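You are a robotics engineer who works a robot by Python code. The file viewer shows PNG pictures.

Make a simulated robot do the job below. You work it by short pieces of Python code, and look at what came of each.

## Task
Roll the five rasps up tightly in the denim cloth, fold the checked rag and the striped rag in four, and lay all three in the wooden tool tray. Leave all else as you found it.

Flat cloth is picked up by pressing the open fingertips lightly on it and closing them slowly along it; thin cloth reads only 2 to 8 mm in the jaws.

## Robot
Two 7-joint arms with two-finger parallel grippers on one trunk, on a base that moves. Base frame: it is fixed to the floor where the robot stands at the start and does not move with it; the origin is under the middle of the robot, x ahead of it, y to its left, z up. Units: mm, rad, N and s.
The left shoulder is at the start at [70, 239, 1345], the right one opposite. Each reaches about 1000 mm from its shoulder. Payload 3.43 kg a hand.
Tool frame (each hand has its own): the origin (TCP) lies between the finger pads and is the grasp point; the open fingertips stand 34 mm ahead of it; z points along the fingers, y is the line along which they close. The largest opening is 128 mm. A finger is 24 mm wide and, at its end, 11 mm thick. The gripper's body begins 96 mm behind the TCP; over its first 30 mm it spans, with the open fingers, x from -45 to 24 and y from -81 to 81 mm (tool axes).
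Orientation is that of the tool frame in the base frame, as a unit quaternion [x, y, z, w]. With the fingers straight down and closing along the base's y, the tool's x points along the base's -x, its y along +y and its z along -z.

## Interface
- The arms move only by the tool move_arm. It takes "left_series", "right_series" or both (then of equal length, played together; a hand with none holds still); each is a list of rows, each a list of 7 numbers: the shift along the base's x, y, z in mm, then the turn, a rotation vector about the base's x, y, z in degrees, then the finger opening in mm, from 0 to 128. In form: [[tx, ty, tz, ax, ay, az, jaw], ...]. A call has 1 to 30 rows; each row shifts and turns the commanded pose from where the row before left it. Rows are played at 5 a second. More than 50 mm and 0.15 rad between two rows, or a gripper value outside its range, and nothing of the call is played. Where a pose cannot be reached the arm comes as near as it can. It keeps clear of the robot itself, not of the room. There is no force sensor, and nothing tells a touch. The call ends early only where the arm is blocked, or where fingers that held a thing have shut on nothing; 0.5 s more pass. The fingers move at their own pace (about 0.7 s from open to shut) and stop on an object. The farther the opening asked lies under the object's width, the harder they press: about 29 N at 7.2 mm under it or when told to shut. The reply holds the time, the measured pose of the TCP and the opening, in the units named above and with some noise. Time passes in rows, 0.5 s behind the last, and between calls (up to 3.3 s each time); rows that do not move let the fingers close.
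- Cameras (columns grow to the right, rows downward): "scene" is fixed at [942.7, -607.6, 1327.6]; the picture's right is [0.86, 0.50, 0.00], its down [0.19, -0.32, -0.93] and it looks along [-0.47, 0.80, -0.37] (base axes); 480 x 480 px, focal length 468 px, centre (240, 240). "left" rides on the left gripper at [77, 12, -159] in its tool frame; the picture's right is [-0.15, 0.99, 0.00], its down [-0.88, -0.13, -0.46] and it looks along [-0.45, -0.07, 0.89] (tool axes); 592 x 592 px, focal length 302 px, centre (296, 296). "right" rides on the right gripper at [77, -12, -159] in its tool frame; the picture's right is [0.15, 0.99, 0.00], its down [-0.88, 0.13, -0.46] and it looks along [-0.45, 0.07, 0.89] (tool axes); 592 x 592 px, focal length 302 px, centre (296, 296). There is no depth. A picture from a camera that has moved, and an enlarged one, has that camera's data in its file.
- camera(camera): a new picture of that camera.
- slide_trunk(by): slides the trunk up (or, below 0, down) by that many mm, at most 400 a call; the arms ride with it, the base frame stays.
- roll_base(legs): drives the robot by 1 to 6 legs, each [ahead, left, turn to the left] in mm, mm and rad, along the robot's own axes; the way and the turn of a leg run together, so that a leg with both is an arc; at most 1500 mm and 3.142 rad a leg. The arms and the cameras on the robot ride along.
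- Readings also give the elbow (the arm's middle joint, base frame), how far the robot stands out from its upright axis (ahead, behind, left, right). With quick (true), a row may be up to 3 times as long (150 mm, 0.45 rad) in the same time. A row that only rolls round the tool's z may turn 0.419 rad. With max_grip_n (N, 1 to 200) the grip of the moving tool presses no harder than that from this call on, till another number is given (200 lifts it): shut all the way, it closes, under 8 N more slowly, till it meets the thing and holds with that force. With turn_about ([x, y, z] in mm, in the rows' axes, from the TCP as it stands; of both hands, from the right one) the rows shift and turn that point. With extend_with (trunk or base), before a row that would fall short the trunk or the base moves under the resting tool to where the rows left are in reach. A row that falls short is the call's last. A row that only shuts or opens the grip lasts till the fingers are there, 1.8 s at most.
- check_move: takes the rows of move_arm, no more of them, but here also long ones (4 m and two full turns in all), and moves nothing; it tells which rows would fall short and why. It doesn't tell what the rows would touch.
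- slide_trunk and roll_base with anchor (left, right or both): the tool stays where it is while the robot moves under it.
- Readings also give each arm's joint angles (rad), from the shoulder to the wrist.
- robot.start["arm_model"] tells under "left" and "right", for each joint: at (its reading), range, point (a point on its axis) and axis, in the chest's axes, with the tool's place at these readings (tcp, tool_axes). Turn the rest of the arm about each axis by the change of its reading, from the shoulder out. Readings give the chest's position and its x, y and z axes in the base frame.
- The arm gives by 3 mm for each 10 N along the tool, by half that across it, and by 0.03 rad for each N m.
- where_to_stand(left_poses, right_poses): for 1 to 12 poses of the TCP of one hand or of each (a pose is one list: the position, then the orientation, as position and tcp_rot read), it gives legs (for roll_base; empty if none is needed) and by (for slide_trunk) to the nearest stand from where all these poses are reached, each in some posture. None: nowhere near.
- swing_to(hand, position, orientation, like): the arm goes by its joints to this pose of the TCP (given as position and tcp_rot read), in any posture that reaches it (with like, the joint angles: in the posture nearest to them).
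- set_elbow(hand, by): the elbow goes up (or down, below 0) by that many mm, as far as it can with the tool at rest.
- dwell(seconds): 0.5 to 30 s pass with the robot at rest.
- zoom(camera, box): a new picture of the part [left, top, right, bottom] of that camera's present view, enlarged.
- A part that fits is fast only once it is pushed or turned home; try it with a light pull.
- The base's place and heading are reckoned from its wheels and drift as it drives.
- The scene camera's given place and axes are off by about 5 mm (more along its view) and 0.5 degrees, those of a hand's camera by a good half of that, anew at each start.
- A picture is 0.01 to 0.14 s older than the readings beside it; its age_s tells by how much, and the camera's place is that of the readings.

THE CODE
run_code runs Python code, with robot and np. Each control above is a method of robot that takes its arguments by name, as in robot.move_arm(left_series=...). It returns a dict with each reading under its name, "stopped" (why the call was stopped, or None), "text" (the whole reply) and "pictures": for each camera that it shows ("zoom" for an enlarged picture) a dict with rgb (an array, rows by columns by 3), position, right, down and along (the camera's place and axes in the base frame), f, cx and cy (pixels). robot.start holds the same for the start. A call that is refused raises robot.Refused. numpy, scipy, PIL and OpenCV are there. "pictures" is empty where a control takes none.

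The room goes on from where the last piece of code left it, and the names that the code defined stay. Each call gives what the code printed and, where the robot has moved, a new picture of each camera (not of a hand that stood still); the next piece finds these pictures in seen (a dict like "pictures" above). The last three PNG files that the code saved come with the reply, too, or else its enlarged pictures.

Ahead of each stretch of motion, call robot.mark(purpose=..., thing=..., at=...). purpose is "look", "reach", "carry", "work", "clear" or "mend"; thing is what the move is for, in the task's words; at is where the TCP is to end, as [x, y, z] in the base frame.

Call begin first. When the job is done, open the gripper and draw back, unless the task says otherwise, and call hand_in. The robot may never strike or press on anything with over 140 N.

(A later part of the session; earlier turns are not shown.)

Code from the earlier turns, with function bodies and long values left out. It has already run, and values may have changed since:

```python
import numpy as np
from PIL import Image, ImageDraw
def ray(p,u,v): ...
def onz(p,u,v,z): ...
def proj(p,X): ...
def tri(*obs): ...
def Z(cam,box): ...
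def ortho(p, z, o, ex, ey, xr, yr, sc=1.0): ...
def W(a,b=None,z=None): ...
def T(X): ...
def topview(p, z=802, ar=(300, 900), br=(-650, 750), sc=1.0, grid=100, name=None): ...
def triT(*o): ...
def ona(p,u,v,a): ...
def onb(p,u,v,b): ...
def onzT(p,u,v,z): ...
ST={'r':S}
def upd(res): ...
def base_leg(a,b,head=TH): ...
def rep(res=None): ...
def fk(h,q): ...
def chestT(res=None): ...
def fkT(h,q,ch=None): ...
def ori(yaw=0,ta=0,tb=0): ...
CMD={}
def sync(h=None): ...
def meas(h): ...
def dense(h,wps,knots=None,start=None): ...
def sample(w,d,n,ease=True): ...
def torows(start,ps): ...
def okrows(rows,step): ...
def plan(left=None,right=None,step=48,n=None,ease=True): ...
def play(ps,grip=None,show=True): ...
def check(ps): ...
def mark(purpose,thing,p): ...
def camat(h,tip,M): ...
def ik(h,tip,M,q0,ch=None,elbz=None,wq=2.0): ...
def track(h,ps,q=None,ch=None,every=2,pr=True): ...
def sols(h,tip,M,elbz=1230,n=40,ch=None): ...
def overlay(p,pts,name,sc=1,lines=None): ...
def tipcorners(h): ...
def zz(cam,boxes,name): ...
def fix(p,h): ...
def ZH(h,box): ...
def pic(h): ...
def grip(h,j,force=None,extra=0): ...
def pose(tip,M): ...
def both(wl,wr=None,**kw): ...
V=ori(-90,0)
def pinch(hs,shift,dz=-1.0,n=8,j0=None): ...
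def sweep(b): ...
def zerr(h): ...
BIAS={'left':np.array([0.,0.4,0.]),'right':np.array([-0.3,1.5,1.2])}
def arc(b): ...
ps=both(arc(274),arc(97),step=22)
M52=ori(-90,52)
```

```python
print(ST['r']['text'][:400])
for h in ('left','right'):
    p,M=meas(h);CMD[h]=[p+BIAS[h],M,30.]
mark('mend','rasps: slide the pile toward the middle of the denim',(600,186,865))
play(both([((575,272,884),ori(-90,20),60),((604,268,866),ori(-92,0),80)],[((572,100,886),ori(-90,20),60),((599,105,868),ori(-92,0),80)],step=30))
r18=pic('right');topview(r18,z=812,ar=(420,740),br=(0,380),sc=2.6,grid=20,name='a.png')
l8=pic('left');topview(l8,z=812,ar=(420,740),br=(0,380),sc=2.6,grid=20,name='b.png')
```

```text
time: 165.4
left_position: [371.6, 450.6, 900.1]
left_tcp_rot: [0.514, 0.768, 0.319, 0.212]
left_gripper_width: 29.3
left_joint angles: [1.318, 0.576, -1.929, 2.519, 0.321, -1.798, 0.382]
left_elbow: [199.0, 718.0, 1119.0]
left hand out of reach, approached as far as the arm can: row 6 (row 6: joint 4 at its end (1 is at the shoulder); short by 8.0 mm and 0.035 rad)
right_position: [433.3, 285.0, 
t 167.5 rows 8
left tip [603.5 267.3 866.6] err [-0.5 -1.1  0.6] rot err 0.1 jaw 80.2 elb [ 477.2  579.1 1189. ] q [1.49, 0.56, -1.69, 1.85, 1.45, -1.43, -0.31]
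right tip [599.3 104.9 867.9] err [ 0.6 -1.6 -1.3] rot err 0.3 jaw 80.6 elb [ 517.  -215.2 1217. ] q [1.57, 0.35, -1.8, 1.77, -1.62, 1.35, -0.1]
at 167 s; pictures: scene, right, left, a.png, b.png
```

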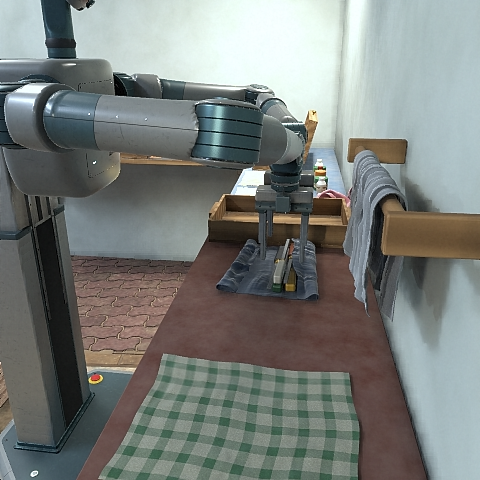

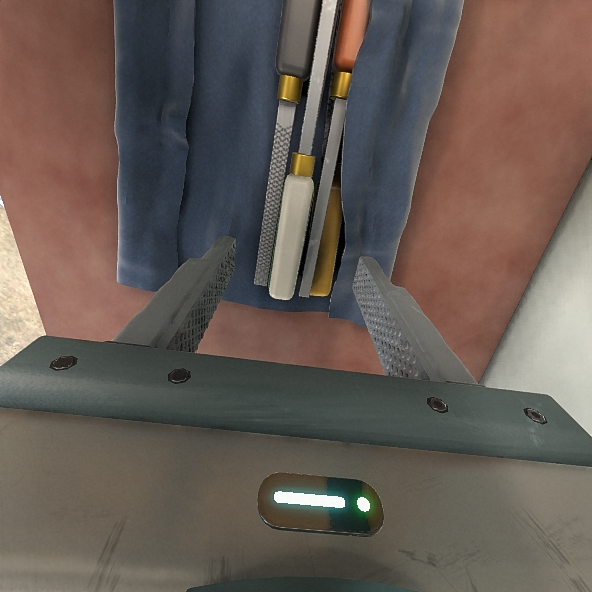

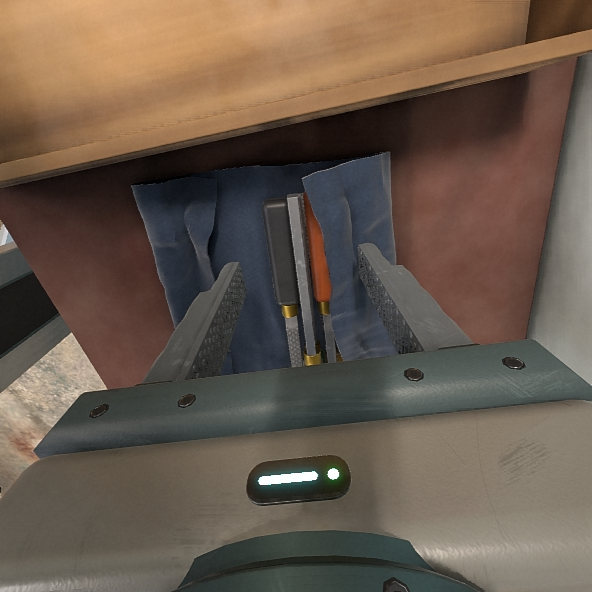

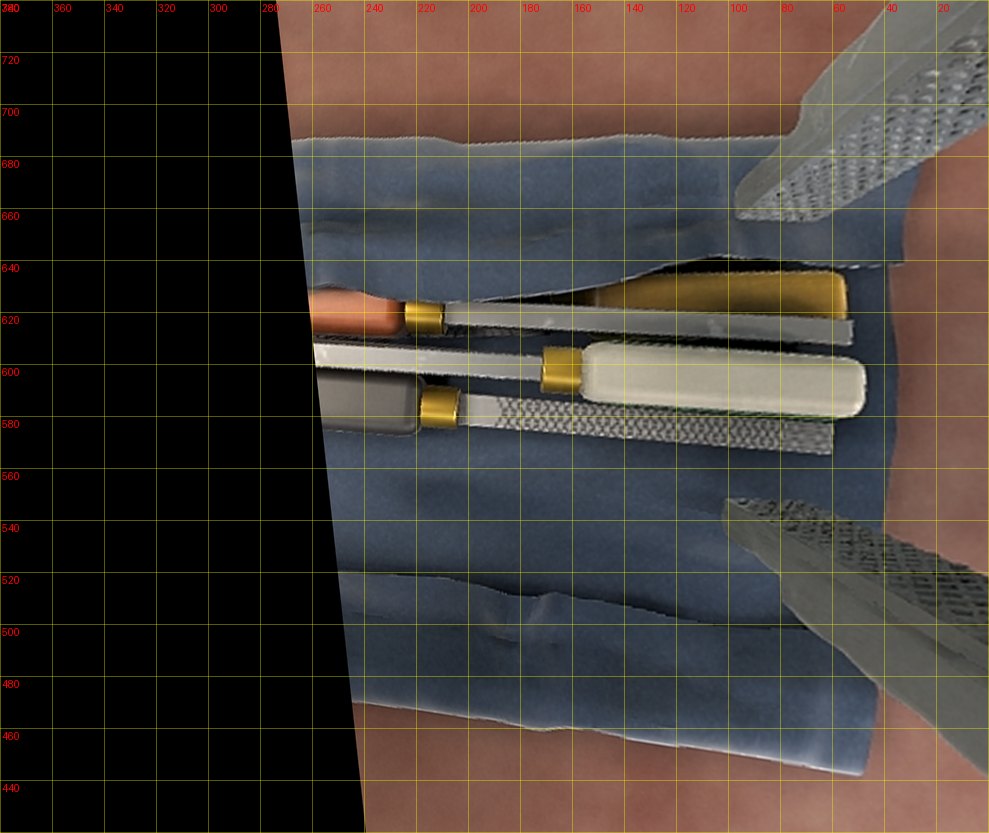

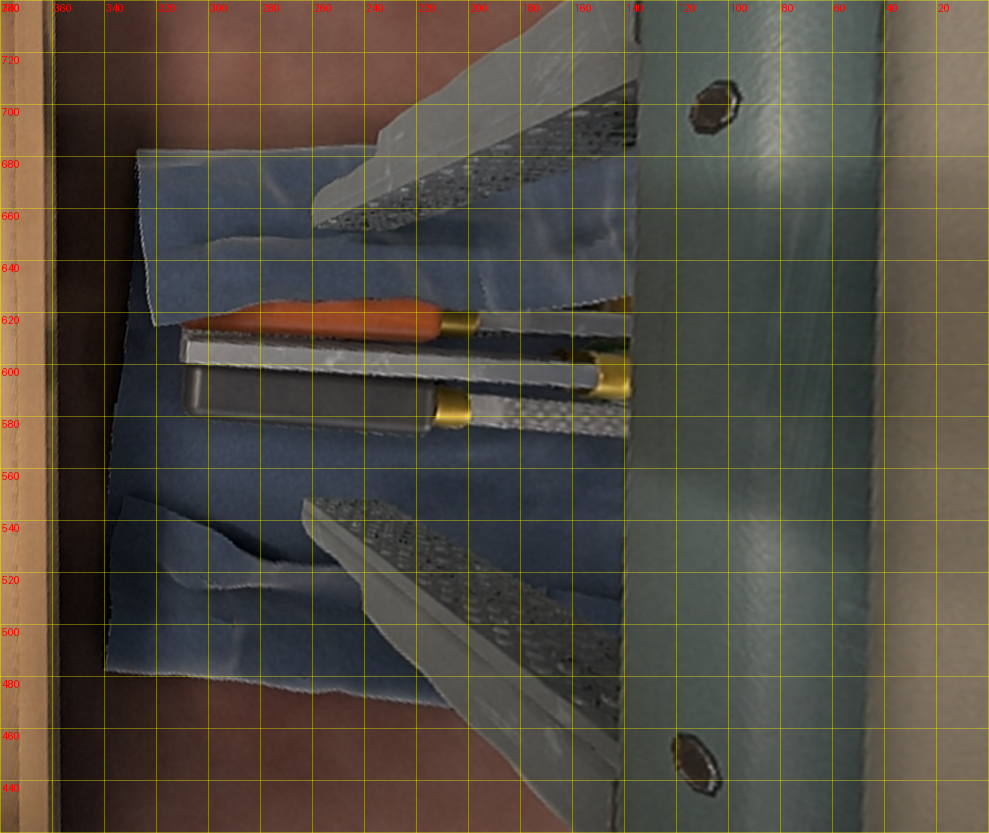

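```python
V92=ori(-92,0)
play(both([((611,268,845),V92,84),((612,268,807),V92,84)],[((602,105,845),V92,80),((602,105,807),V92,80)],step=18),grip=8,show=False)
ps={}
for h,a1,j1 in (('left',606,52),('right',599,56)):
    p,M,j=CMD[h];ps[h]=[[p+np.array([(a1+BIAS[h][0]-p[0])*k/7,0,0]),M,j+(j1-j)*k/7] for k in range(1,8)]
play(ps,grip=8)
play(both([((577,268,807),ori(-91,0),52)],[((573,105,807),ori(-91,0),56)],step=6))
zs10=Z('scene',[225,220,325,320])
```

```text
t 176.6 rows 7
left tip [605.6 268.  807. ] err [-0.4 -0.4  0. ] rot err 0.5 jaw 57.0 elb [ 476.   570.9 1153. ] q [1.4, 0.54, -1.72, 1.79, 1.37, -1.38, -0.33]
right tip [599.4 104.4 806.8] err [ 0.7 -2.1 -1.4] rot err 0.5 jaw 63.5 elb [ 516.5 -208.5 1178. ] q [1.48, 0.33, -1.84, 1.72, -1.7, 1.29, -0.11]
t 178.4 rows 7
left tip [577.2 267.9 807. ] err [ 0.2 -0.5  0. ] rot err 0.5 jaw 57.0 elb [ 471.8  579.2 1154. ] q [1.4, 0.56, -1.74, 1.89, 1.34, -1.38, -0.24]
right tip [573.7 104.3 806.7] err [ 1.  -2.2 -1.5] rot err 0.5 jaw 63.5 elb [ 514.6 -213.1 1178. ] q [1.48, 0.34, -1.85, 1.8, -1.73, 1.3, -0.05]
at 178 s; pictures: scene, right, left, 252_zoom.png
```

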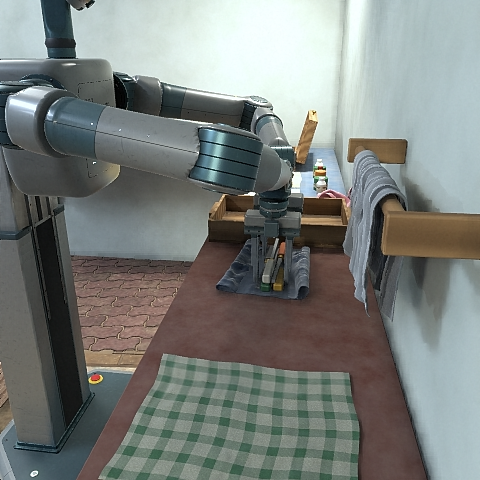

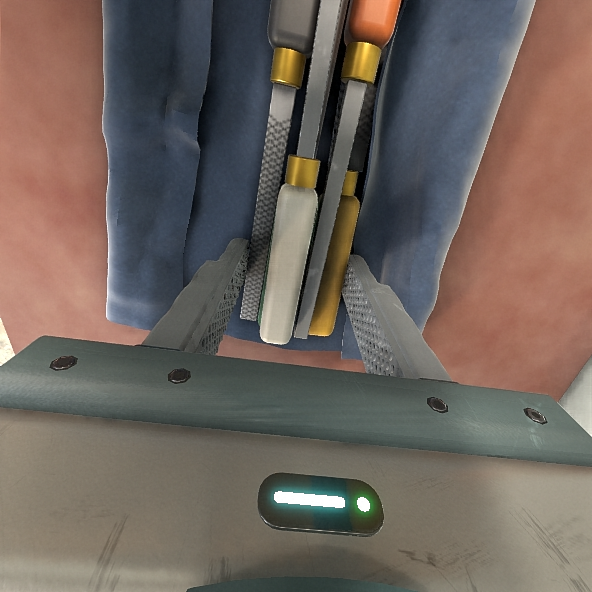

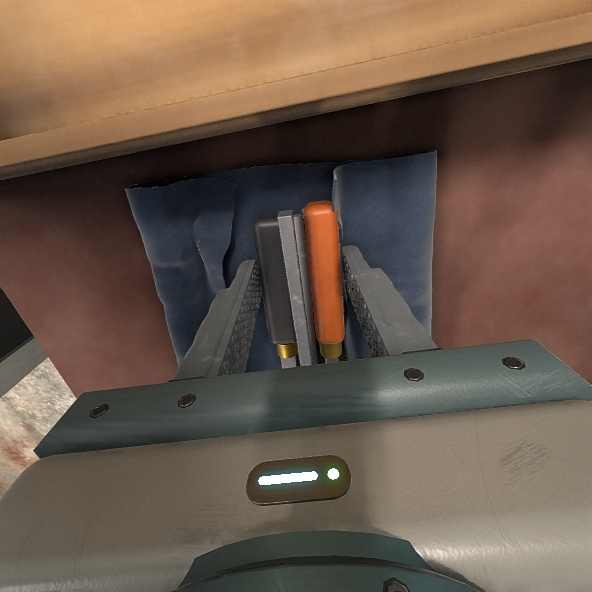

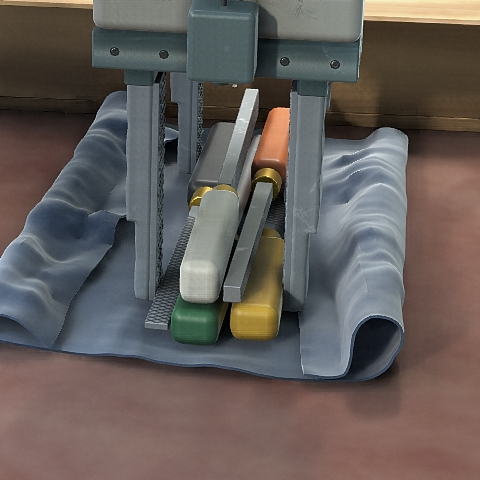

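```python
mark('reach','denim cloth, far flap',(640,186,860))
play(both([((577,268,812),None,66),((578,268,850),None,68),((602,268,868),V,52),((638,268,858),V,32)],[((573,105,812),None,72),((574,105,852),None,74),((600,103,870),V,54),((638,100,858),V,32)],step=20),grip=200)
r18=pic('right');topview(r18,z=812,ar=(420,740),br=(0,380),sc=2.6,grid=20,name='a.png')
l8=pic('left');topview(l8,z=812,ar=(420,740),br=(0,380),sc=2.6,grid=20,name='b.png')
zs10=Z('scene',[225,220,325,320]);Image.fromarray(zs10['rgb']).save('c.png')
```

```text
t 180.9 rows 9
left tip [637.6 267.9 858.2] err [-0.4 -0.5  0.2] rot err 0.2 jaw 31.5 elb [ 483.5  565.6 1185. ] q [1.48, 0.52, -1.69, 1.72, 1.46, -1.42, -0.36]
right tip [638.4  99.4 858.2] err [ 0.7 -2.1 -1. ] rot err 0.3 jaw 31.9 elb [ 518.8 -208.4 1209. ] q [1.55, 0.33, -1.79, 1.63, -1.61, 1.34, -0.26]
at 181 s; pictures: scene, right, left, a.png, b.png, c.png
```

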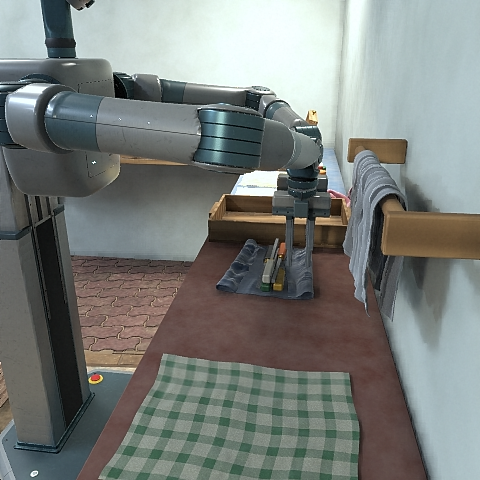

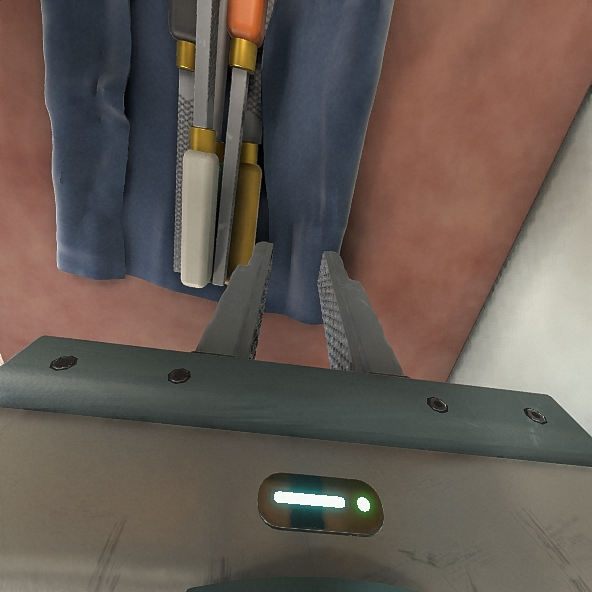

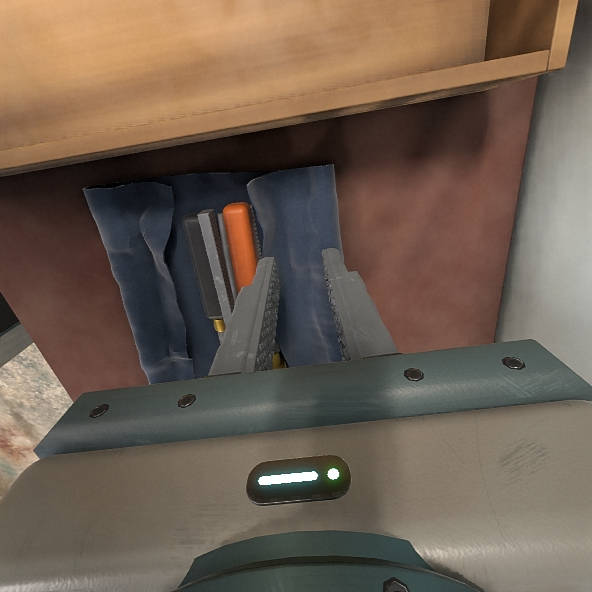

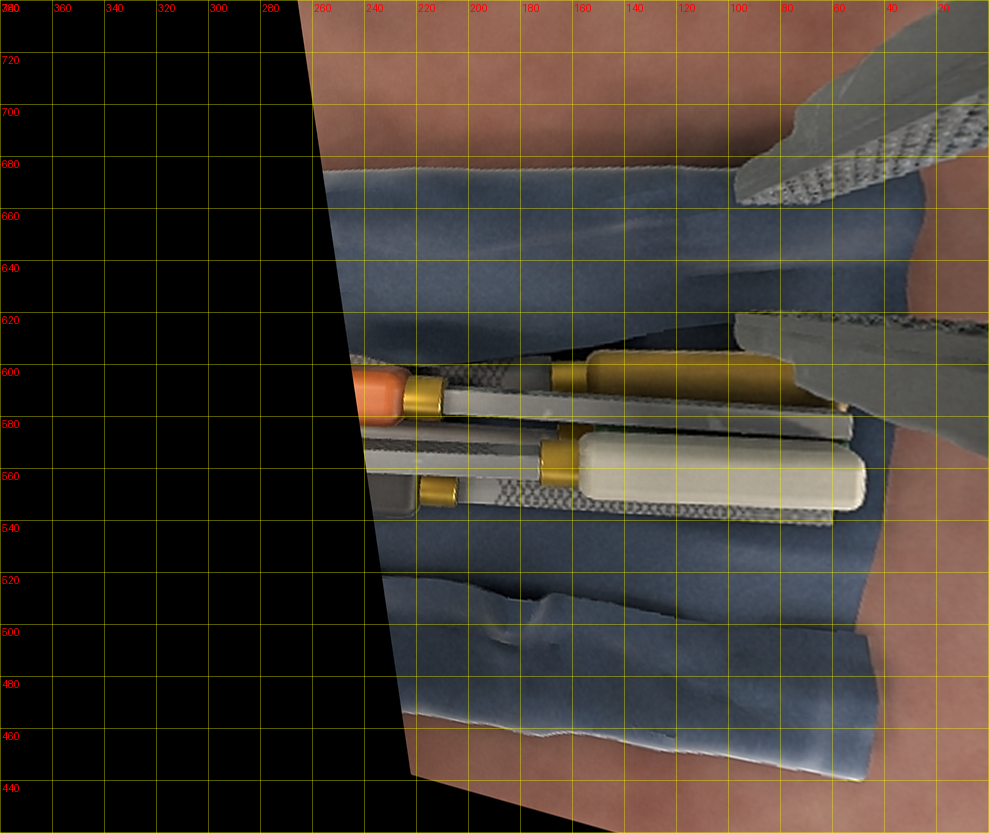

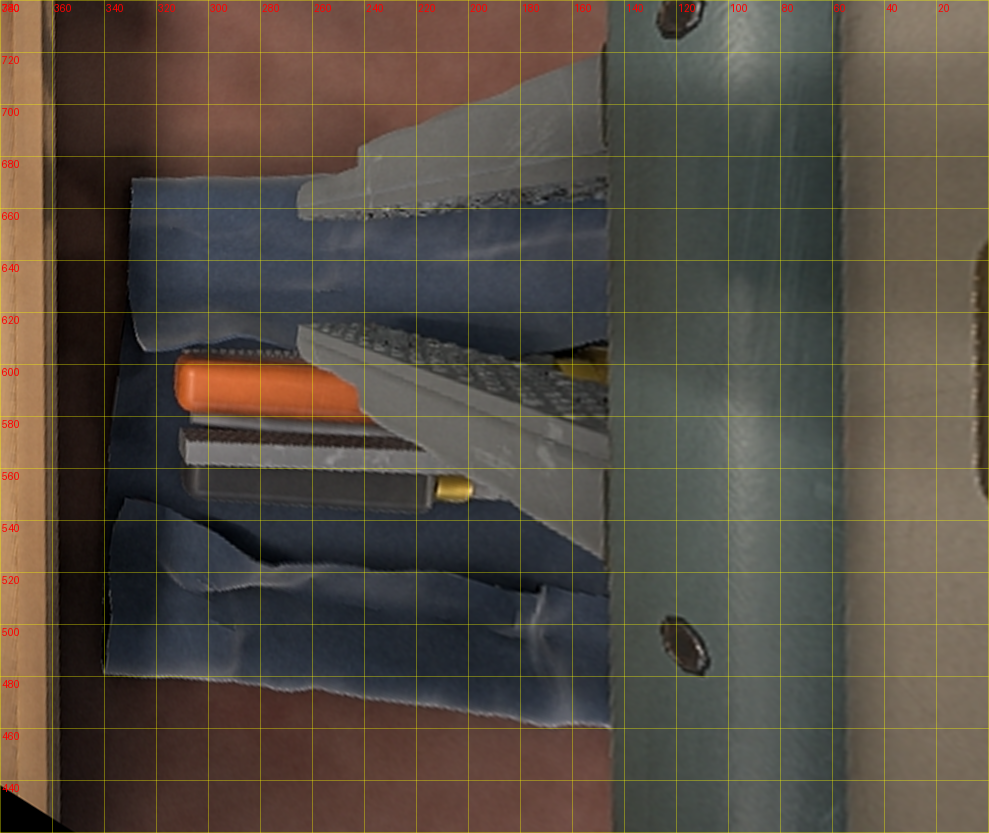

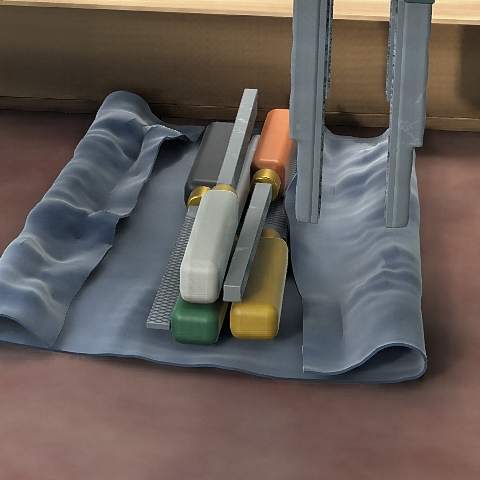

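```python
mark('work','denim cloth: pinch the far flap',(640,186,802))
play(both([((639,266,820),V,31),((639,266,801.3),V,31)],[((641.5,104,820),V,31),((641.5,104,801.3),V,31)],step=16))
print(zerr('left'),zerr('right'))
pinch(['left','right'],{'left':(0,0,0),'right':(0,0,0)},dz=0,n=8)
zs10=Z('scene',[250,235,330,315]);za_=Z('left',[220,150,380,310]);zb_=Z('right',[220,170,380,330])
```

```text
t 183.1 rows 6
left tip [638.7 265.7 802.9] err [-0.3 -0.7  1.6] rot err 0.2 jaw 31.2 elb [ 483.2  557.1 1151. ] q [1.39, 0.5, -1.71, 1.67, 1.39, -1.36, -0.38]
right tip [641.7 103.4 802.5] err [ 0.5 -2.1  0. ] rot err 0.2 jaw 31.2 elb [ 519.7 -195.7 1176. ] q [1.48, 0.3, -1.84, 1.56, -1.66, 1.28, -0.28]
1.6001359658724823 1.2002719312013141
t 185.5 rows 9
left tip [638.7 265.7 802.6] err [-0.3 -0.7  1.3] rot err 0.2 jaw 2.3 elb [ 482.3  557.5 1151. ] q [1.39, 0.5, -1.71, 1.67, 1.39, -1.36, -0.39]
right tip [641.8 103.4 802.5] err [ 0.6 -2.1  0. ] rot err 0.1 jaw 2.3 elb [ 519.3 -196.7 1177. ] q [1.48, 0.3, -1.84, 1.57, -1.67, 1.28, -0.28]
at 186 s; pictures: scene, right, left, 261_zoom.png, 262_zoom.png, 263_zoom.png
```

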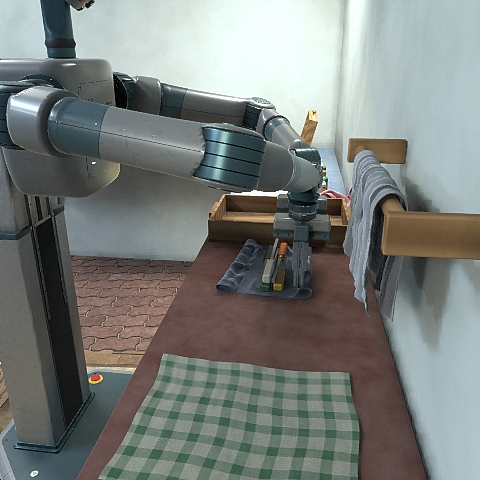

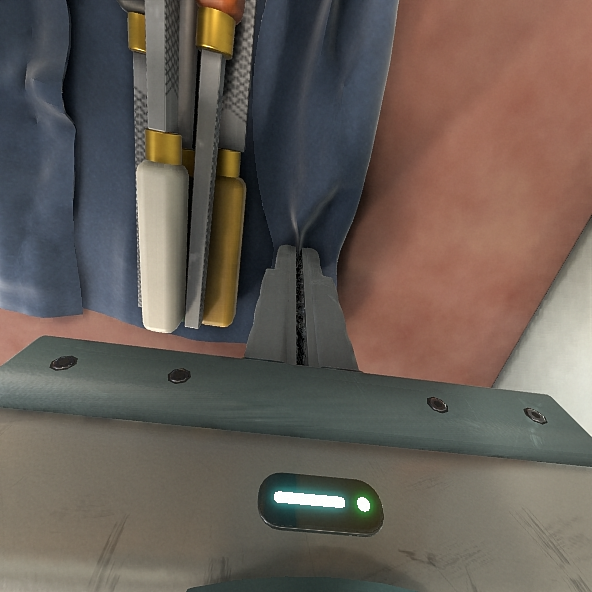

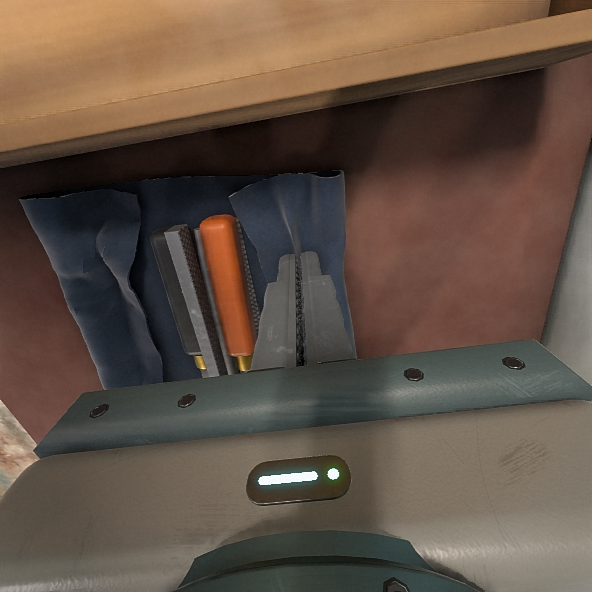

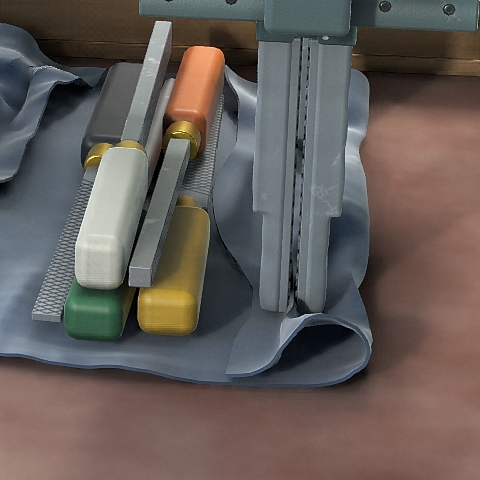

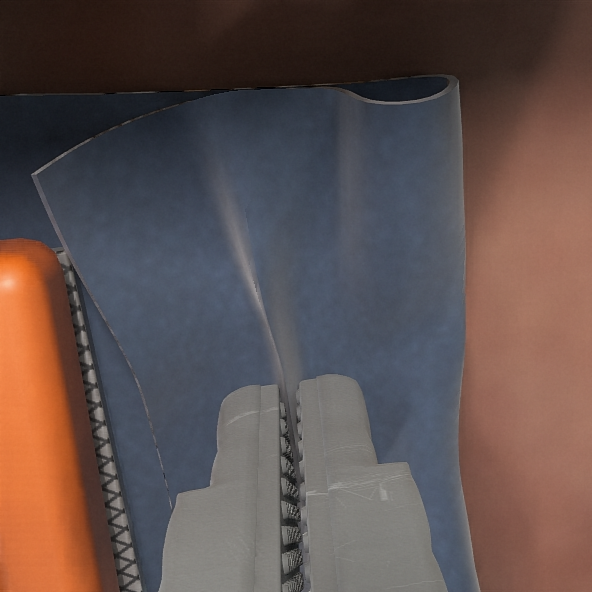

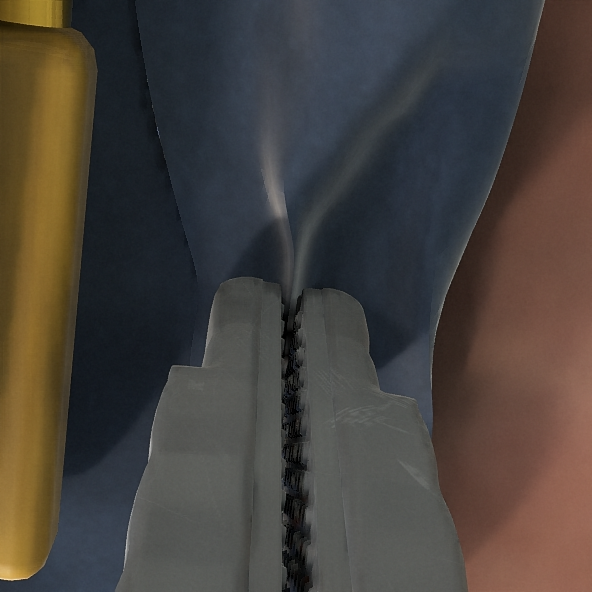

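```python
def arc(b,a0): return [((a0+4,b,820),ori(-90,-3),0),((a0+4,b,852),ori(-90,-10),0),((a0-14,b,880),ori(-90,-12),0)]
mark('work','denim cloth: far flap over the rasps',(548,186,846))
play(both(arc(266,639),arc(104,641),step=18))
zs10=Z('scene',[240,215,335,310]);za_=Z('left',[180,130,400,350])
```

```text
t 187.2 rows 6
left tip [625.6 265.6 880.5] err [ 0.6 -0.8  0.5] rot err 0.1 jaw 2.3 elb [ 493.4  545.2 1189. ] q [1.49, 0.47, -1.65, 1.56, 1.68, -1.56, -0.5]
right tip [627.4 103.3 879.7] err [ 0.7 -2.2 -1.5] rot err 0.4 jaw 2.3 elb [ 523.3 -189.7 1209. ] q [1.55, 0.29, -1.74, 1.46, -1.39, 1.47, -0.41]
at 187 s; pictures: scene, right, left, 266_zoom.png, 267_zoom.png
```

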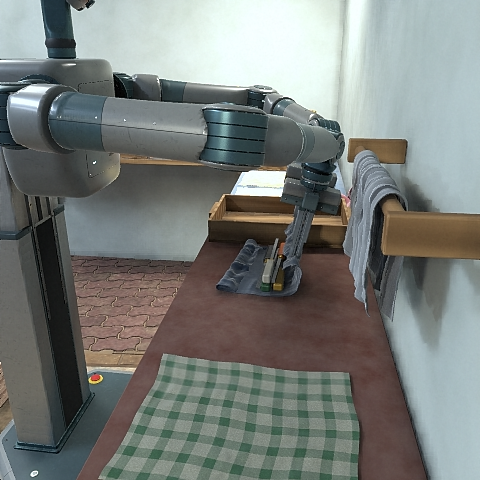

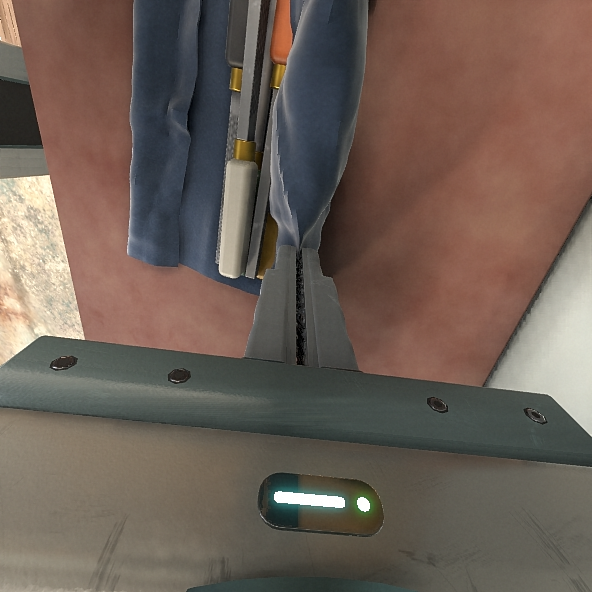

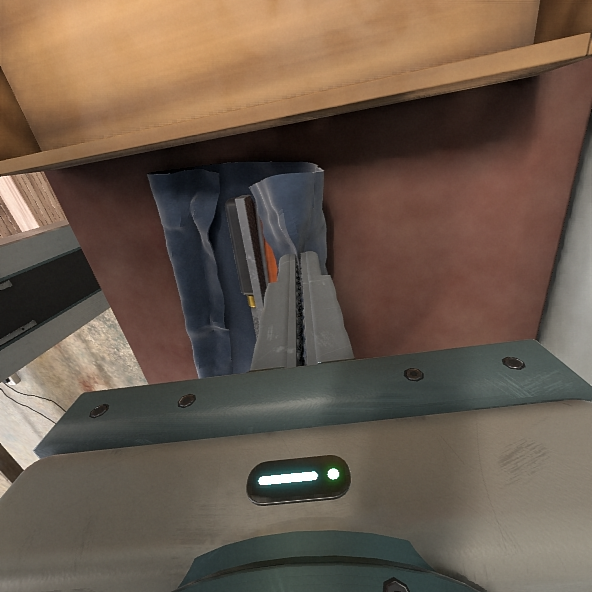

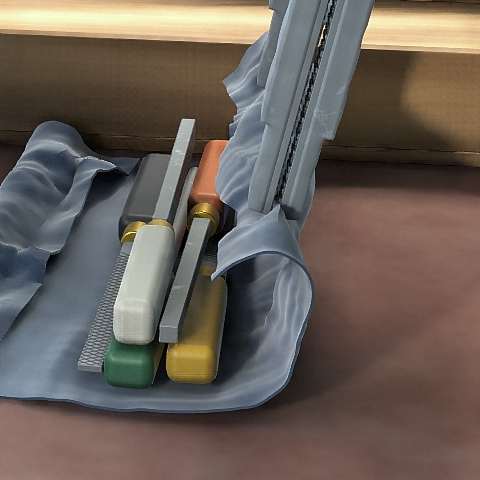

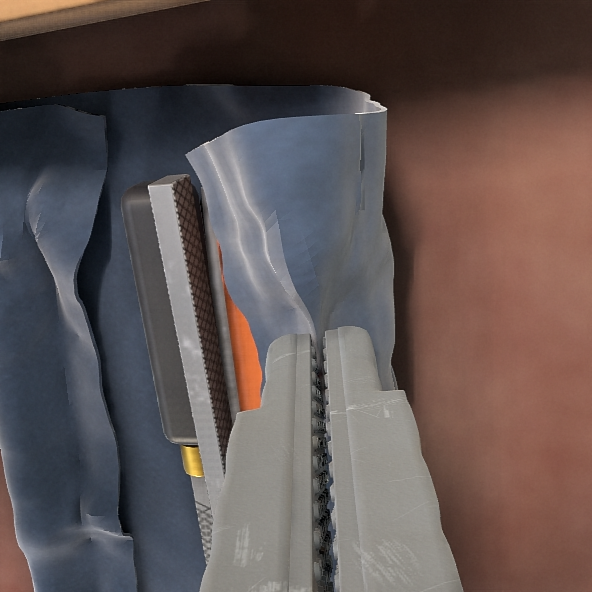

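```python
def arc(b,a1,z1): return [((597,b,885),ori(-90,-8),0),((570,b,874),ori(-90,6),0),((a1,b,z1),ori(-90,24),0)]
play(both(arc(266,553,851),arc(104,551,854),step=14))
zs10=Z('scene',[225,225,315,315]);za_=Z('left',[180,130,400,350]);zb_=Z('right',[180,130,400,350])
```

```text
t 191.0 rows 15
left tip [552.5 265.7 851.1] err [-0.5 -0.7  0.1] rot err 0.3 jaw 2.3 elb [ 464.4  595.2 1162. ] q [1.42, 0.6, -1.81, 2.31, 0.84, -1.5, 0.22]
right tip [551.2 103.2 854.2] err [ 0.5 -2.3 -1. ] rot err 0.2 jaw 2.3 elb [ 519.1 -207.4 1210. ] q [1.56, 0.32, -1.95, 2.21, -2.21, 1.44, 0.44]
at 191 s; pictures: scene, right, left, 270_zoom.png, 271_zoom.png, 272_zoom.png
```

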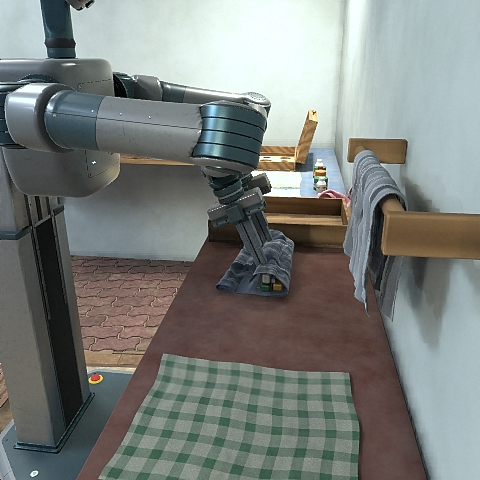

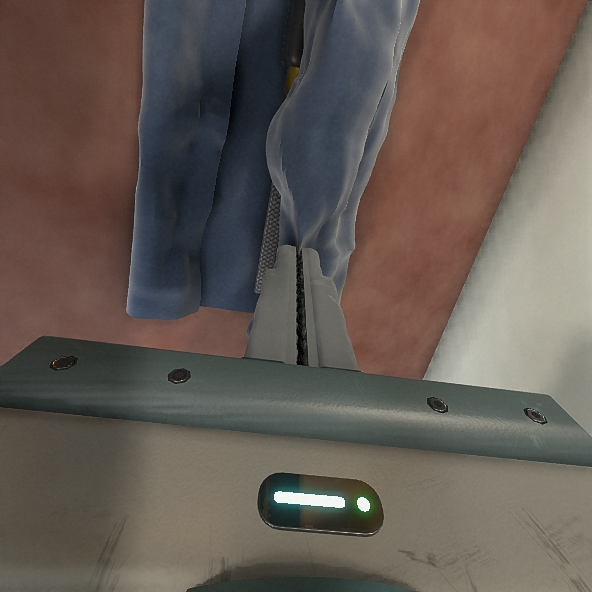

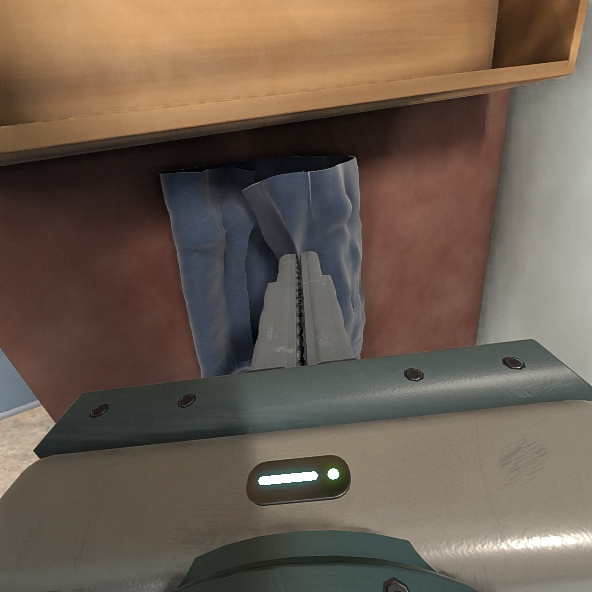

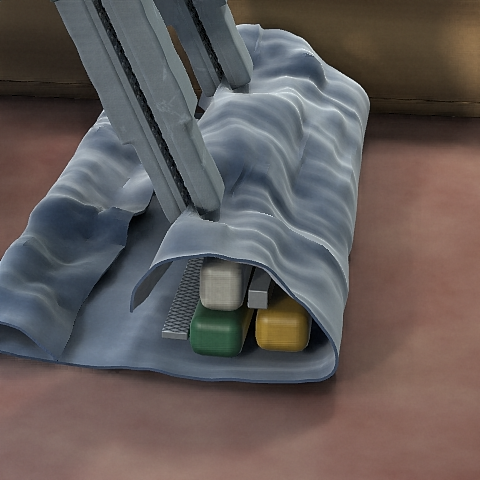

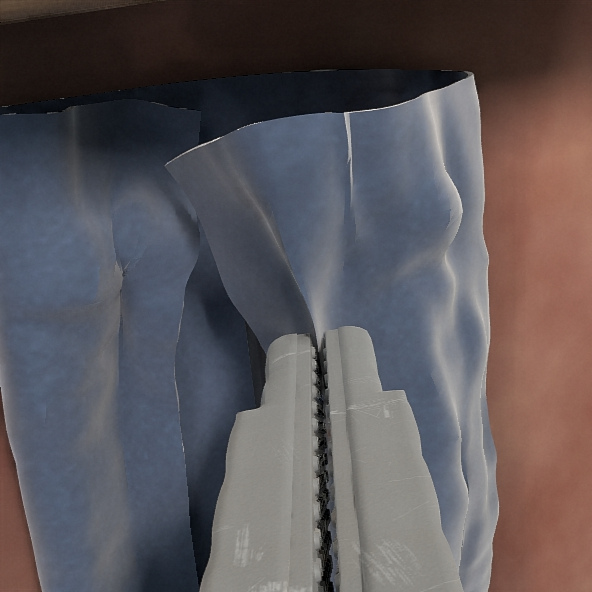

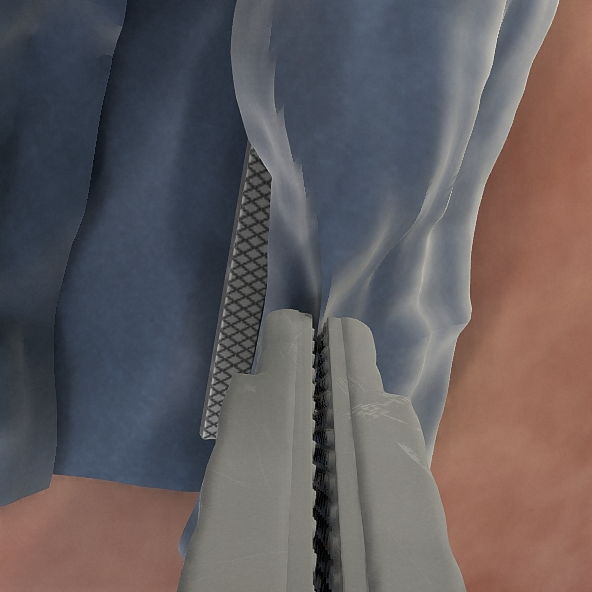

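```python
M36=ori(-90,36)
play(both([((547,266,843),ori(-90,31),0),((543,266,836),M36,0)],[((545,104,846),ori(-90,31),0),((542,104,838),M36,0)],step=5))
zs9=Z('scene',[225,225,315,315])
```

```text
t 193.0 rows 7
left tip [543.  265.8 836.6] err [-0.  -0.6  0.6] rot err 0.3 jaw 2.3 elb [ 460.6  586.  1122. ] q [1.32, 0.58, -1.91, 2.41, 0.48, -1.64, 0.35]
right tip [542.2 103.8 838.4] err [ 0.5 -1.7 -0.8] rot err 0.1 jaw 2.3 elb [ 521.8 -180.4 1173. ] q [1.48, 0.26, -2.05, 2.3, -2.51, 1.62, 0.63]
at 193 s; pictures: scene, right, left, 275_zoom.png
```

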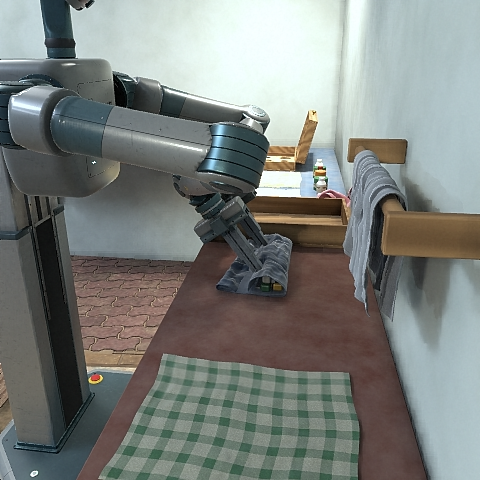

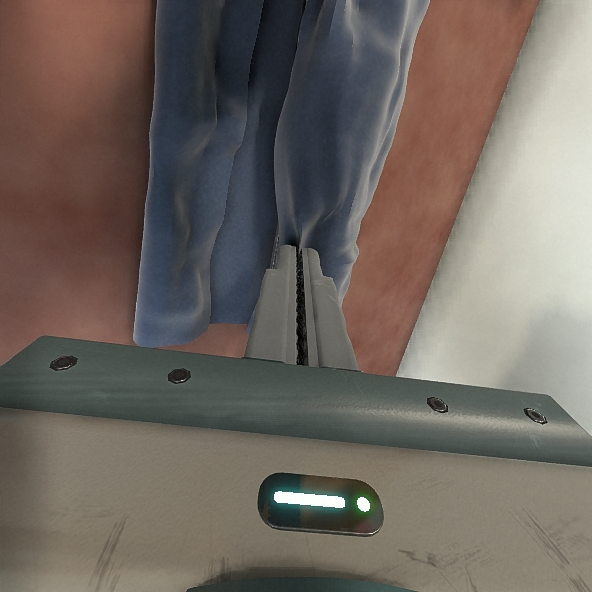

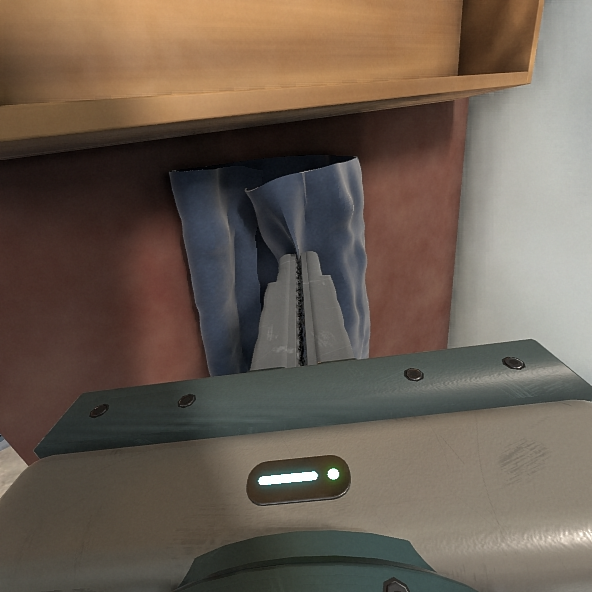

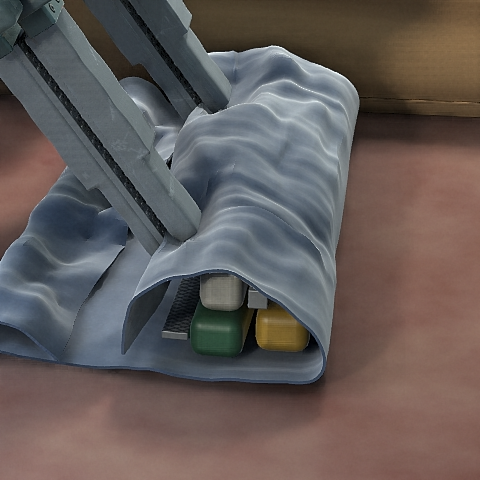

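```python
mark('clear','denim cloth, far flap',(490,186,852))
play(both([((537,266,832),M36,17)],[((536,104,834),M36,17)],step=10,ease=False),show=False)
mark('reach','denim cloth, near flap',(485,186,852))
play(both([((522,266,842),ori(-90,27),20),((503,268,852),ori(-90,10),28),((497,270,850),V,31)],[((520,104,844),ori(-90,27),20),((490,106,852),ori(-90,10),28),((477,108,850),V,31)],step=20))
r18=pic('right');topview(r18,z=810,ar=(400,660),br=(0,380),sc=2.6,grid=20,name='a.png')
l8=pic('left');topview(l8,z=810,ar=(400,660),br=(0,380),sc=2.6,grid=20,name='b.png')
zs10=Z('scene',[210,220,310,320]);Image.fromarray(zs10['rgb']).save('c.png')
```

```text
t 196.1 rows 7
left tip [497.3 269.6 850.9] err [ 0.3 -0.8  0.9] rot err 0.2 jaw 29.3 elb [ 462.7  601.4 1176. ] q [1.45, 0.62, -1.74, 2.18, 1.35, -1.44, 0.0]
right tip [477.5 107.6 850.5] err [ 0.8 -1.9 -0.7] rot err 0.1 jaw 30.0 elb [ 515.8 -218.  1205. ] q [1.54, 0.35, -1.85, 2.12, -1.75, 1.34, 0.23]
at 196 s; pictures: scene, right, left, a.png, b.png, c.png
```

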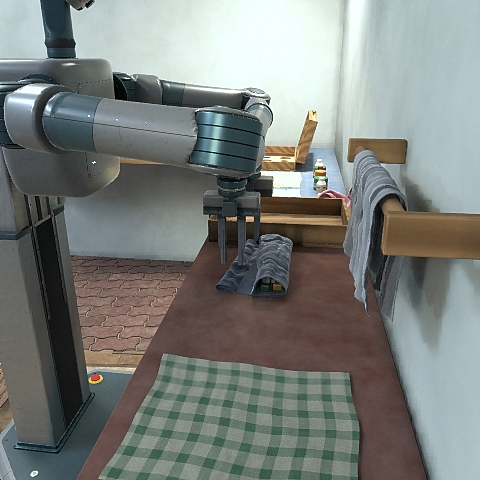

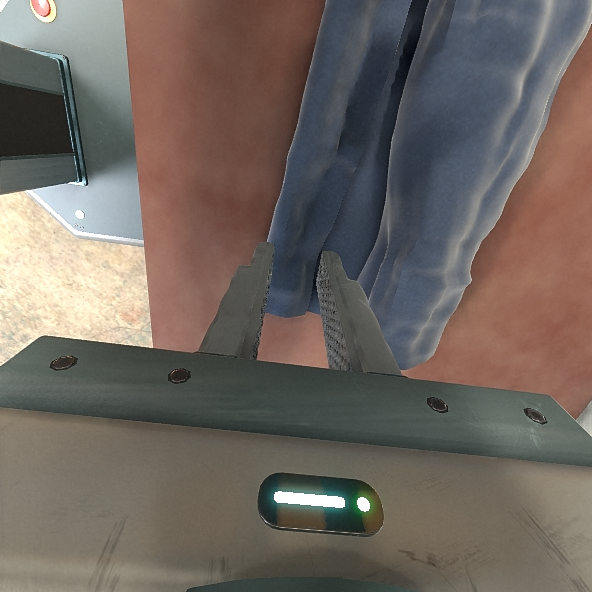

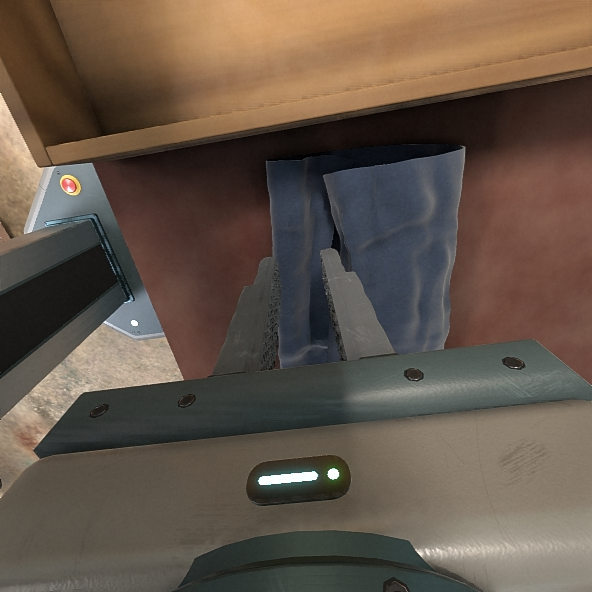

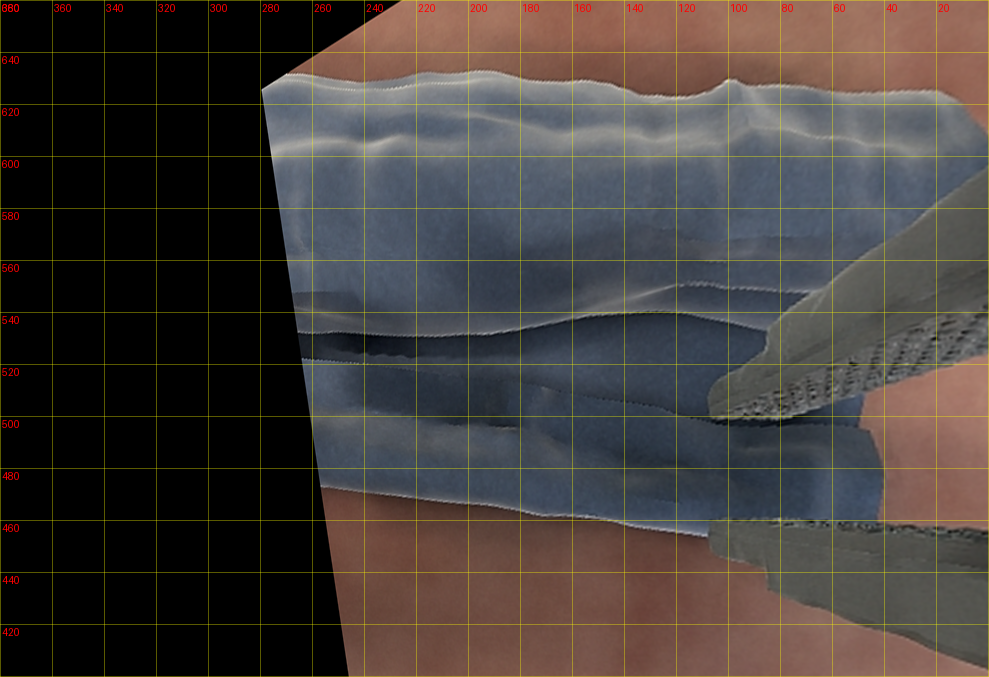

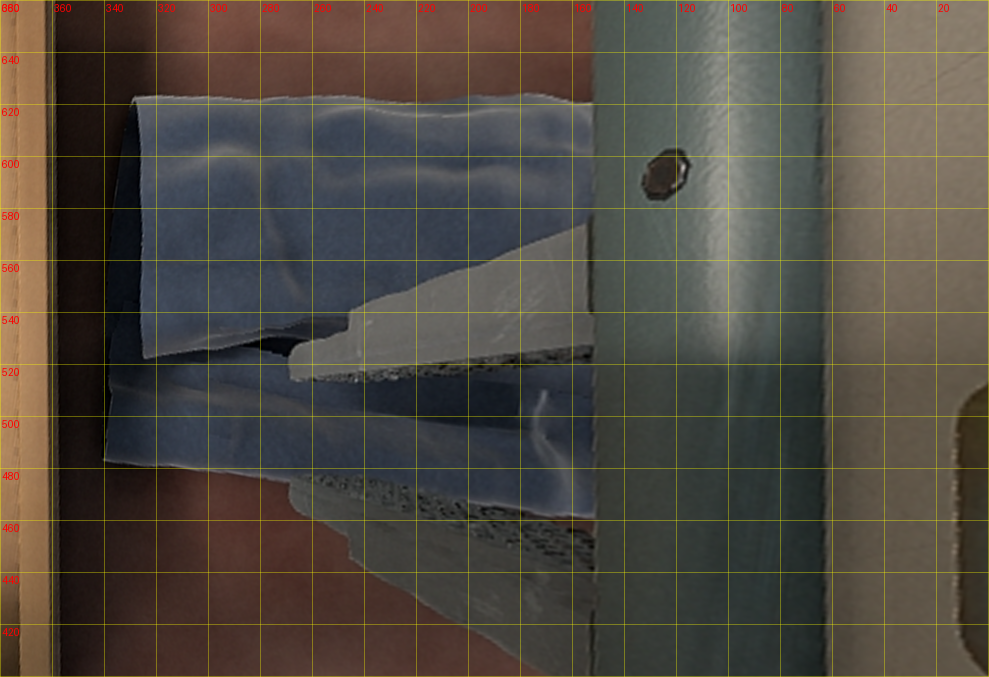

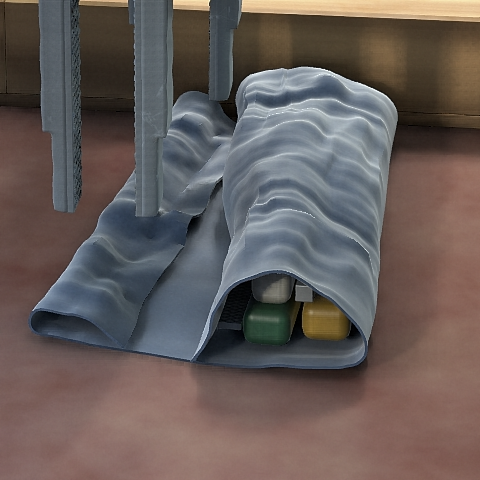

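```python
V96=ori(-95,0)
mark('work','denim cloth: pinch the near flap',(492,186,802))
play(both([((503,268,822),V96,25),((504,268,801),V96,25)],[((481,108,822),V96,25),((481,108,801),V96,25)],step=16))
print(zerr('left'),zerr('right'))
pinch(['left','right'],{'left':(0,0,0),'right':(0,0,0)},dz=0,n=7)
zs10=Z('scene',[205,235,285,315]);za_=Z('left',[220,150,380,310]);zb_=Z('right',[220,170,380,330])
```

```text
t 197.7 rows 5
left tip [504.3 267.8 802.8] err [ 0.3 -0.6  1.8] rot err 0.3 jaw 24.7 elb [ 461.8  594.2 1148. ] q [1.38, 0.6, -1.78, 2.11, 1.26, -1.39, -0.11]
right tip [480.8 107.8 802.4] err [ 0.1 -1.7  0.2] rot err 0.2 jaw 25.1 elb [ 512.9 -214.6 1168. ] q [1.46, 0.35, -1.89, 2.06, -1.84, 1.32, 0.3]
1.8002720574039586 1.400068073655575
t 200.9 rows 8
left tip [503.5 267.8 802.9] err [-0.5 -0.6  1.9] rot err 0.3 jaw 2.3 elb [ 462.2  595.1 1147. ] q [1.38, 0.6, -1.78, 2.11, 1.26, -1.38, -0.11]
right tip [480.8 107.9 802.5] err [ 0.1 -1.6  0.3] rot err 0.1 jaw 2.3 elb [ 513.5 -215.9 1168. ] q [1.46, 0.35, -1.89, 2.07, -1.85, 1.32, 0.3]
at 201 s; pictures: scene, right, left, 285_zoom.png, 286_zoom.png, 287_zoom.png
```

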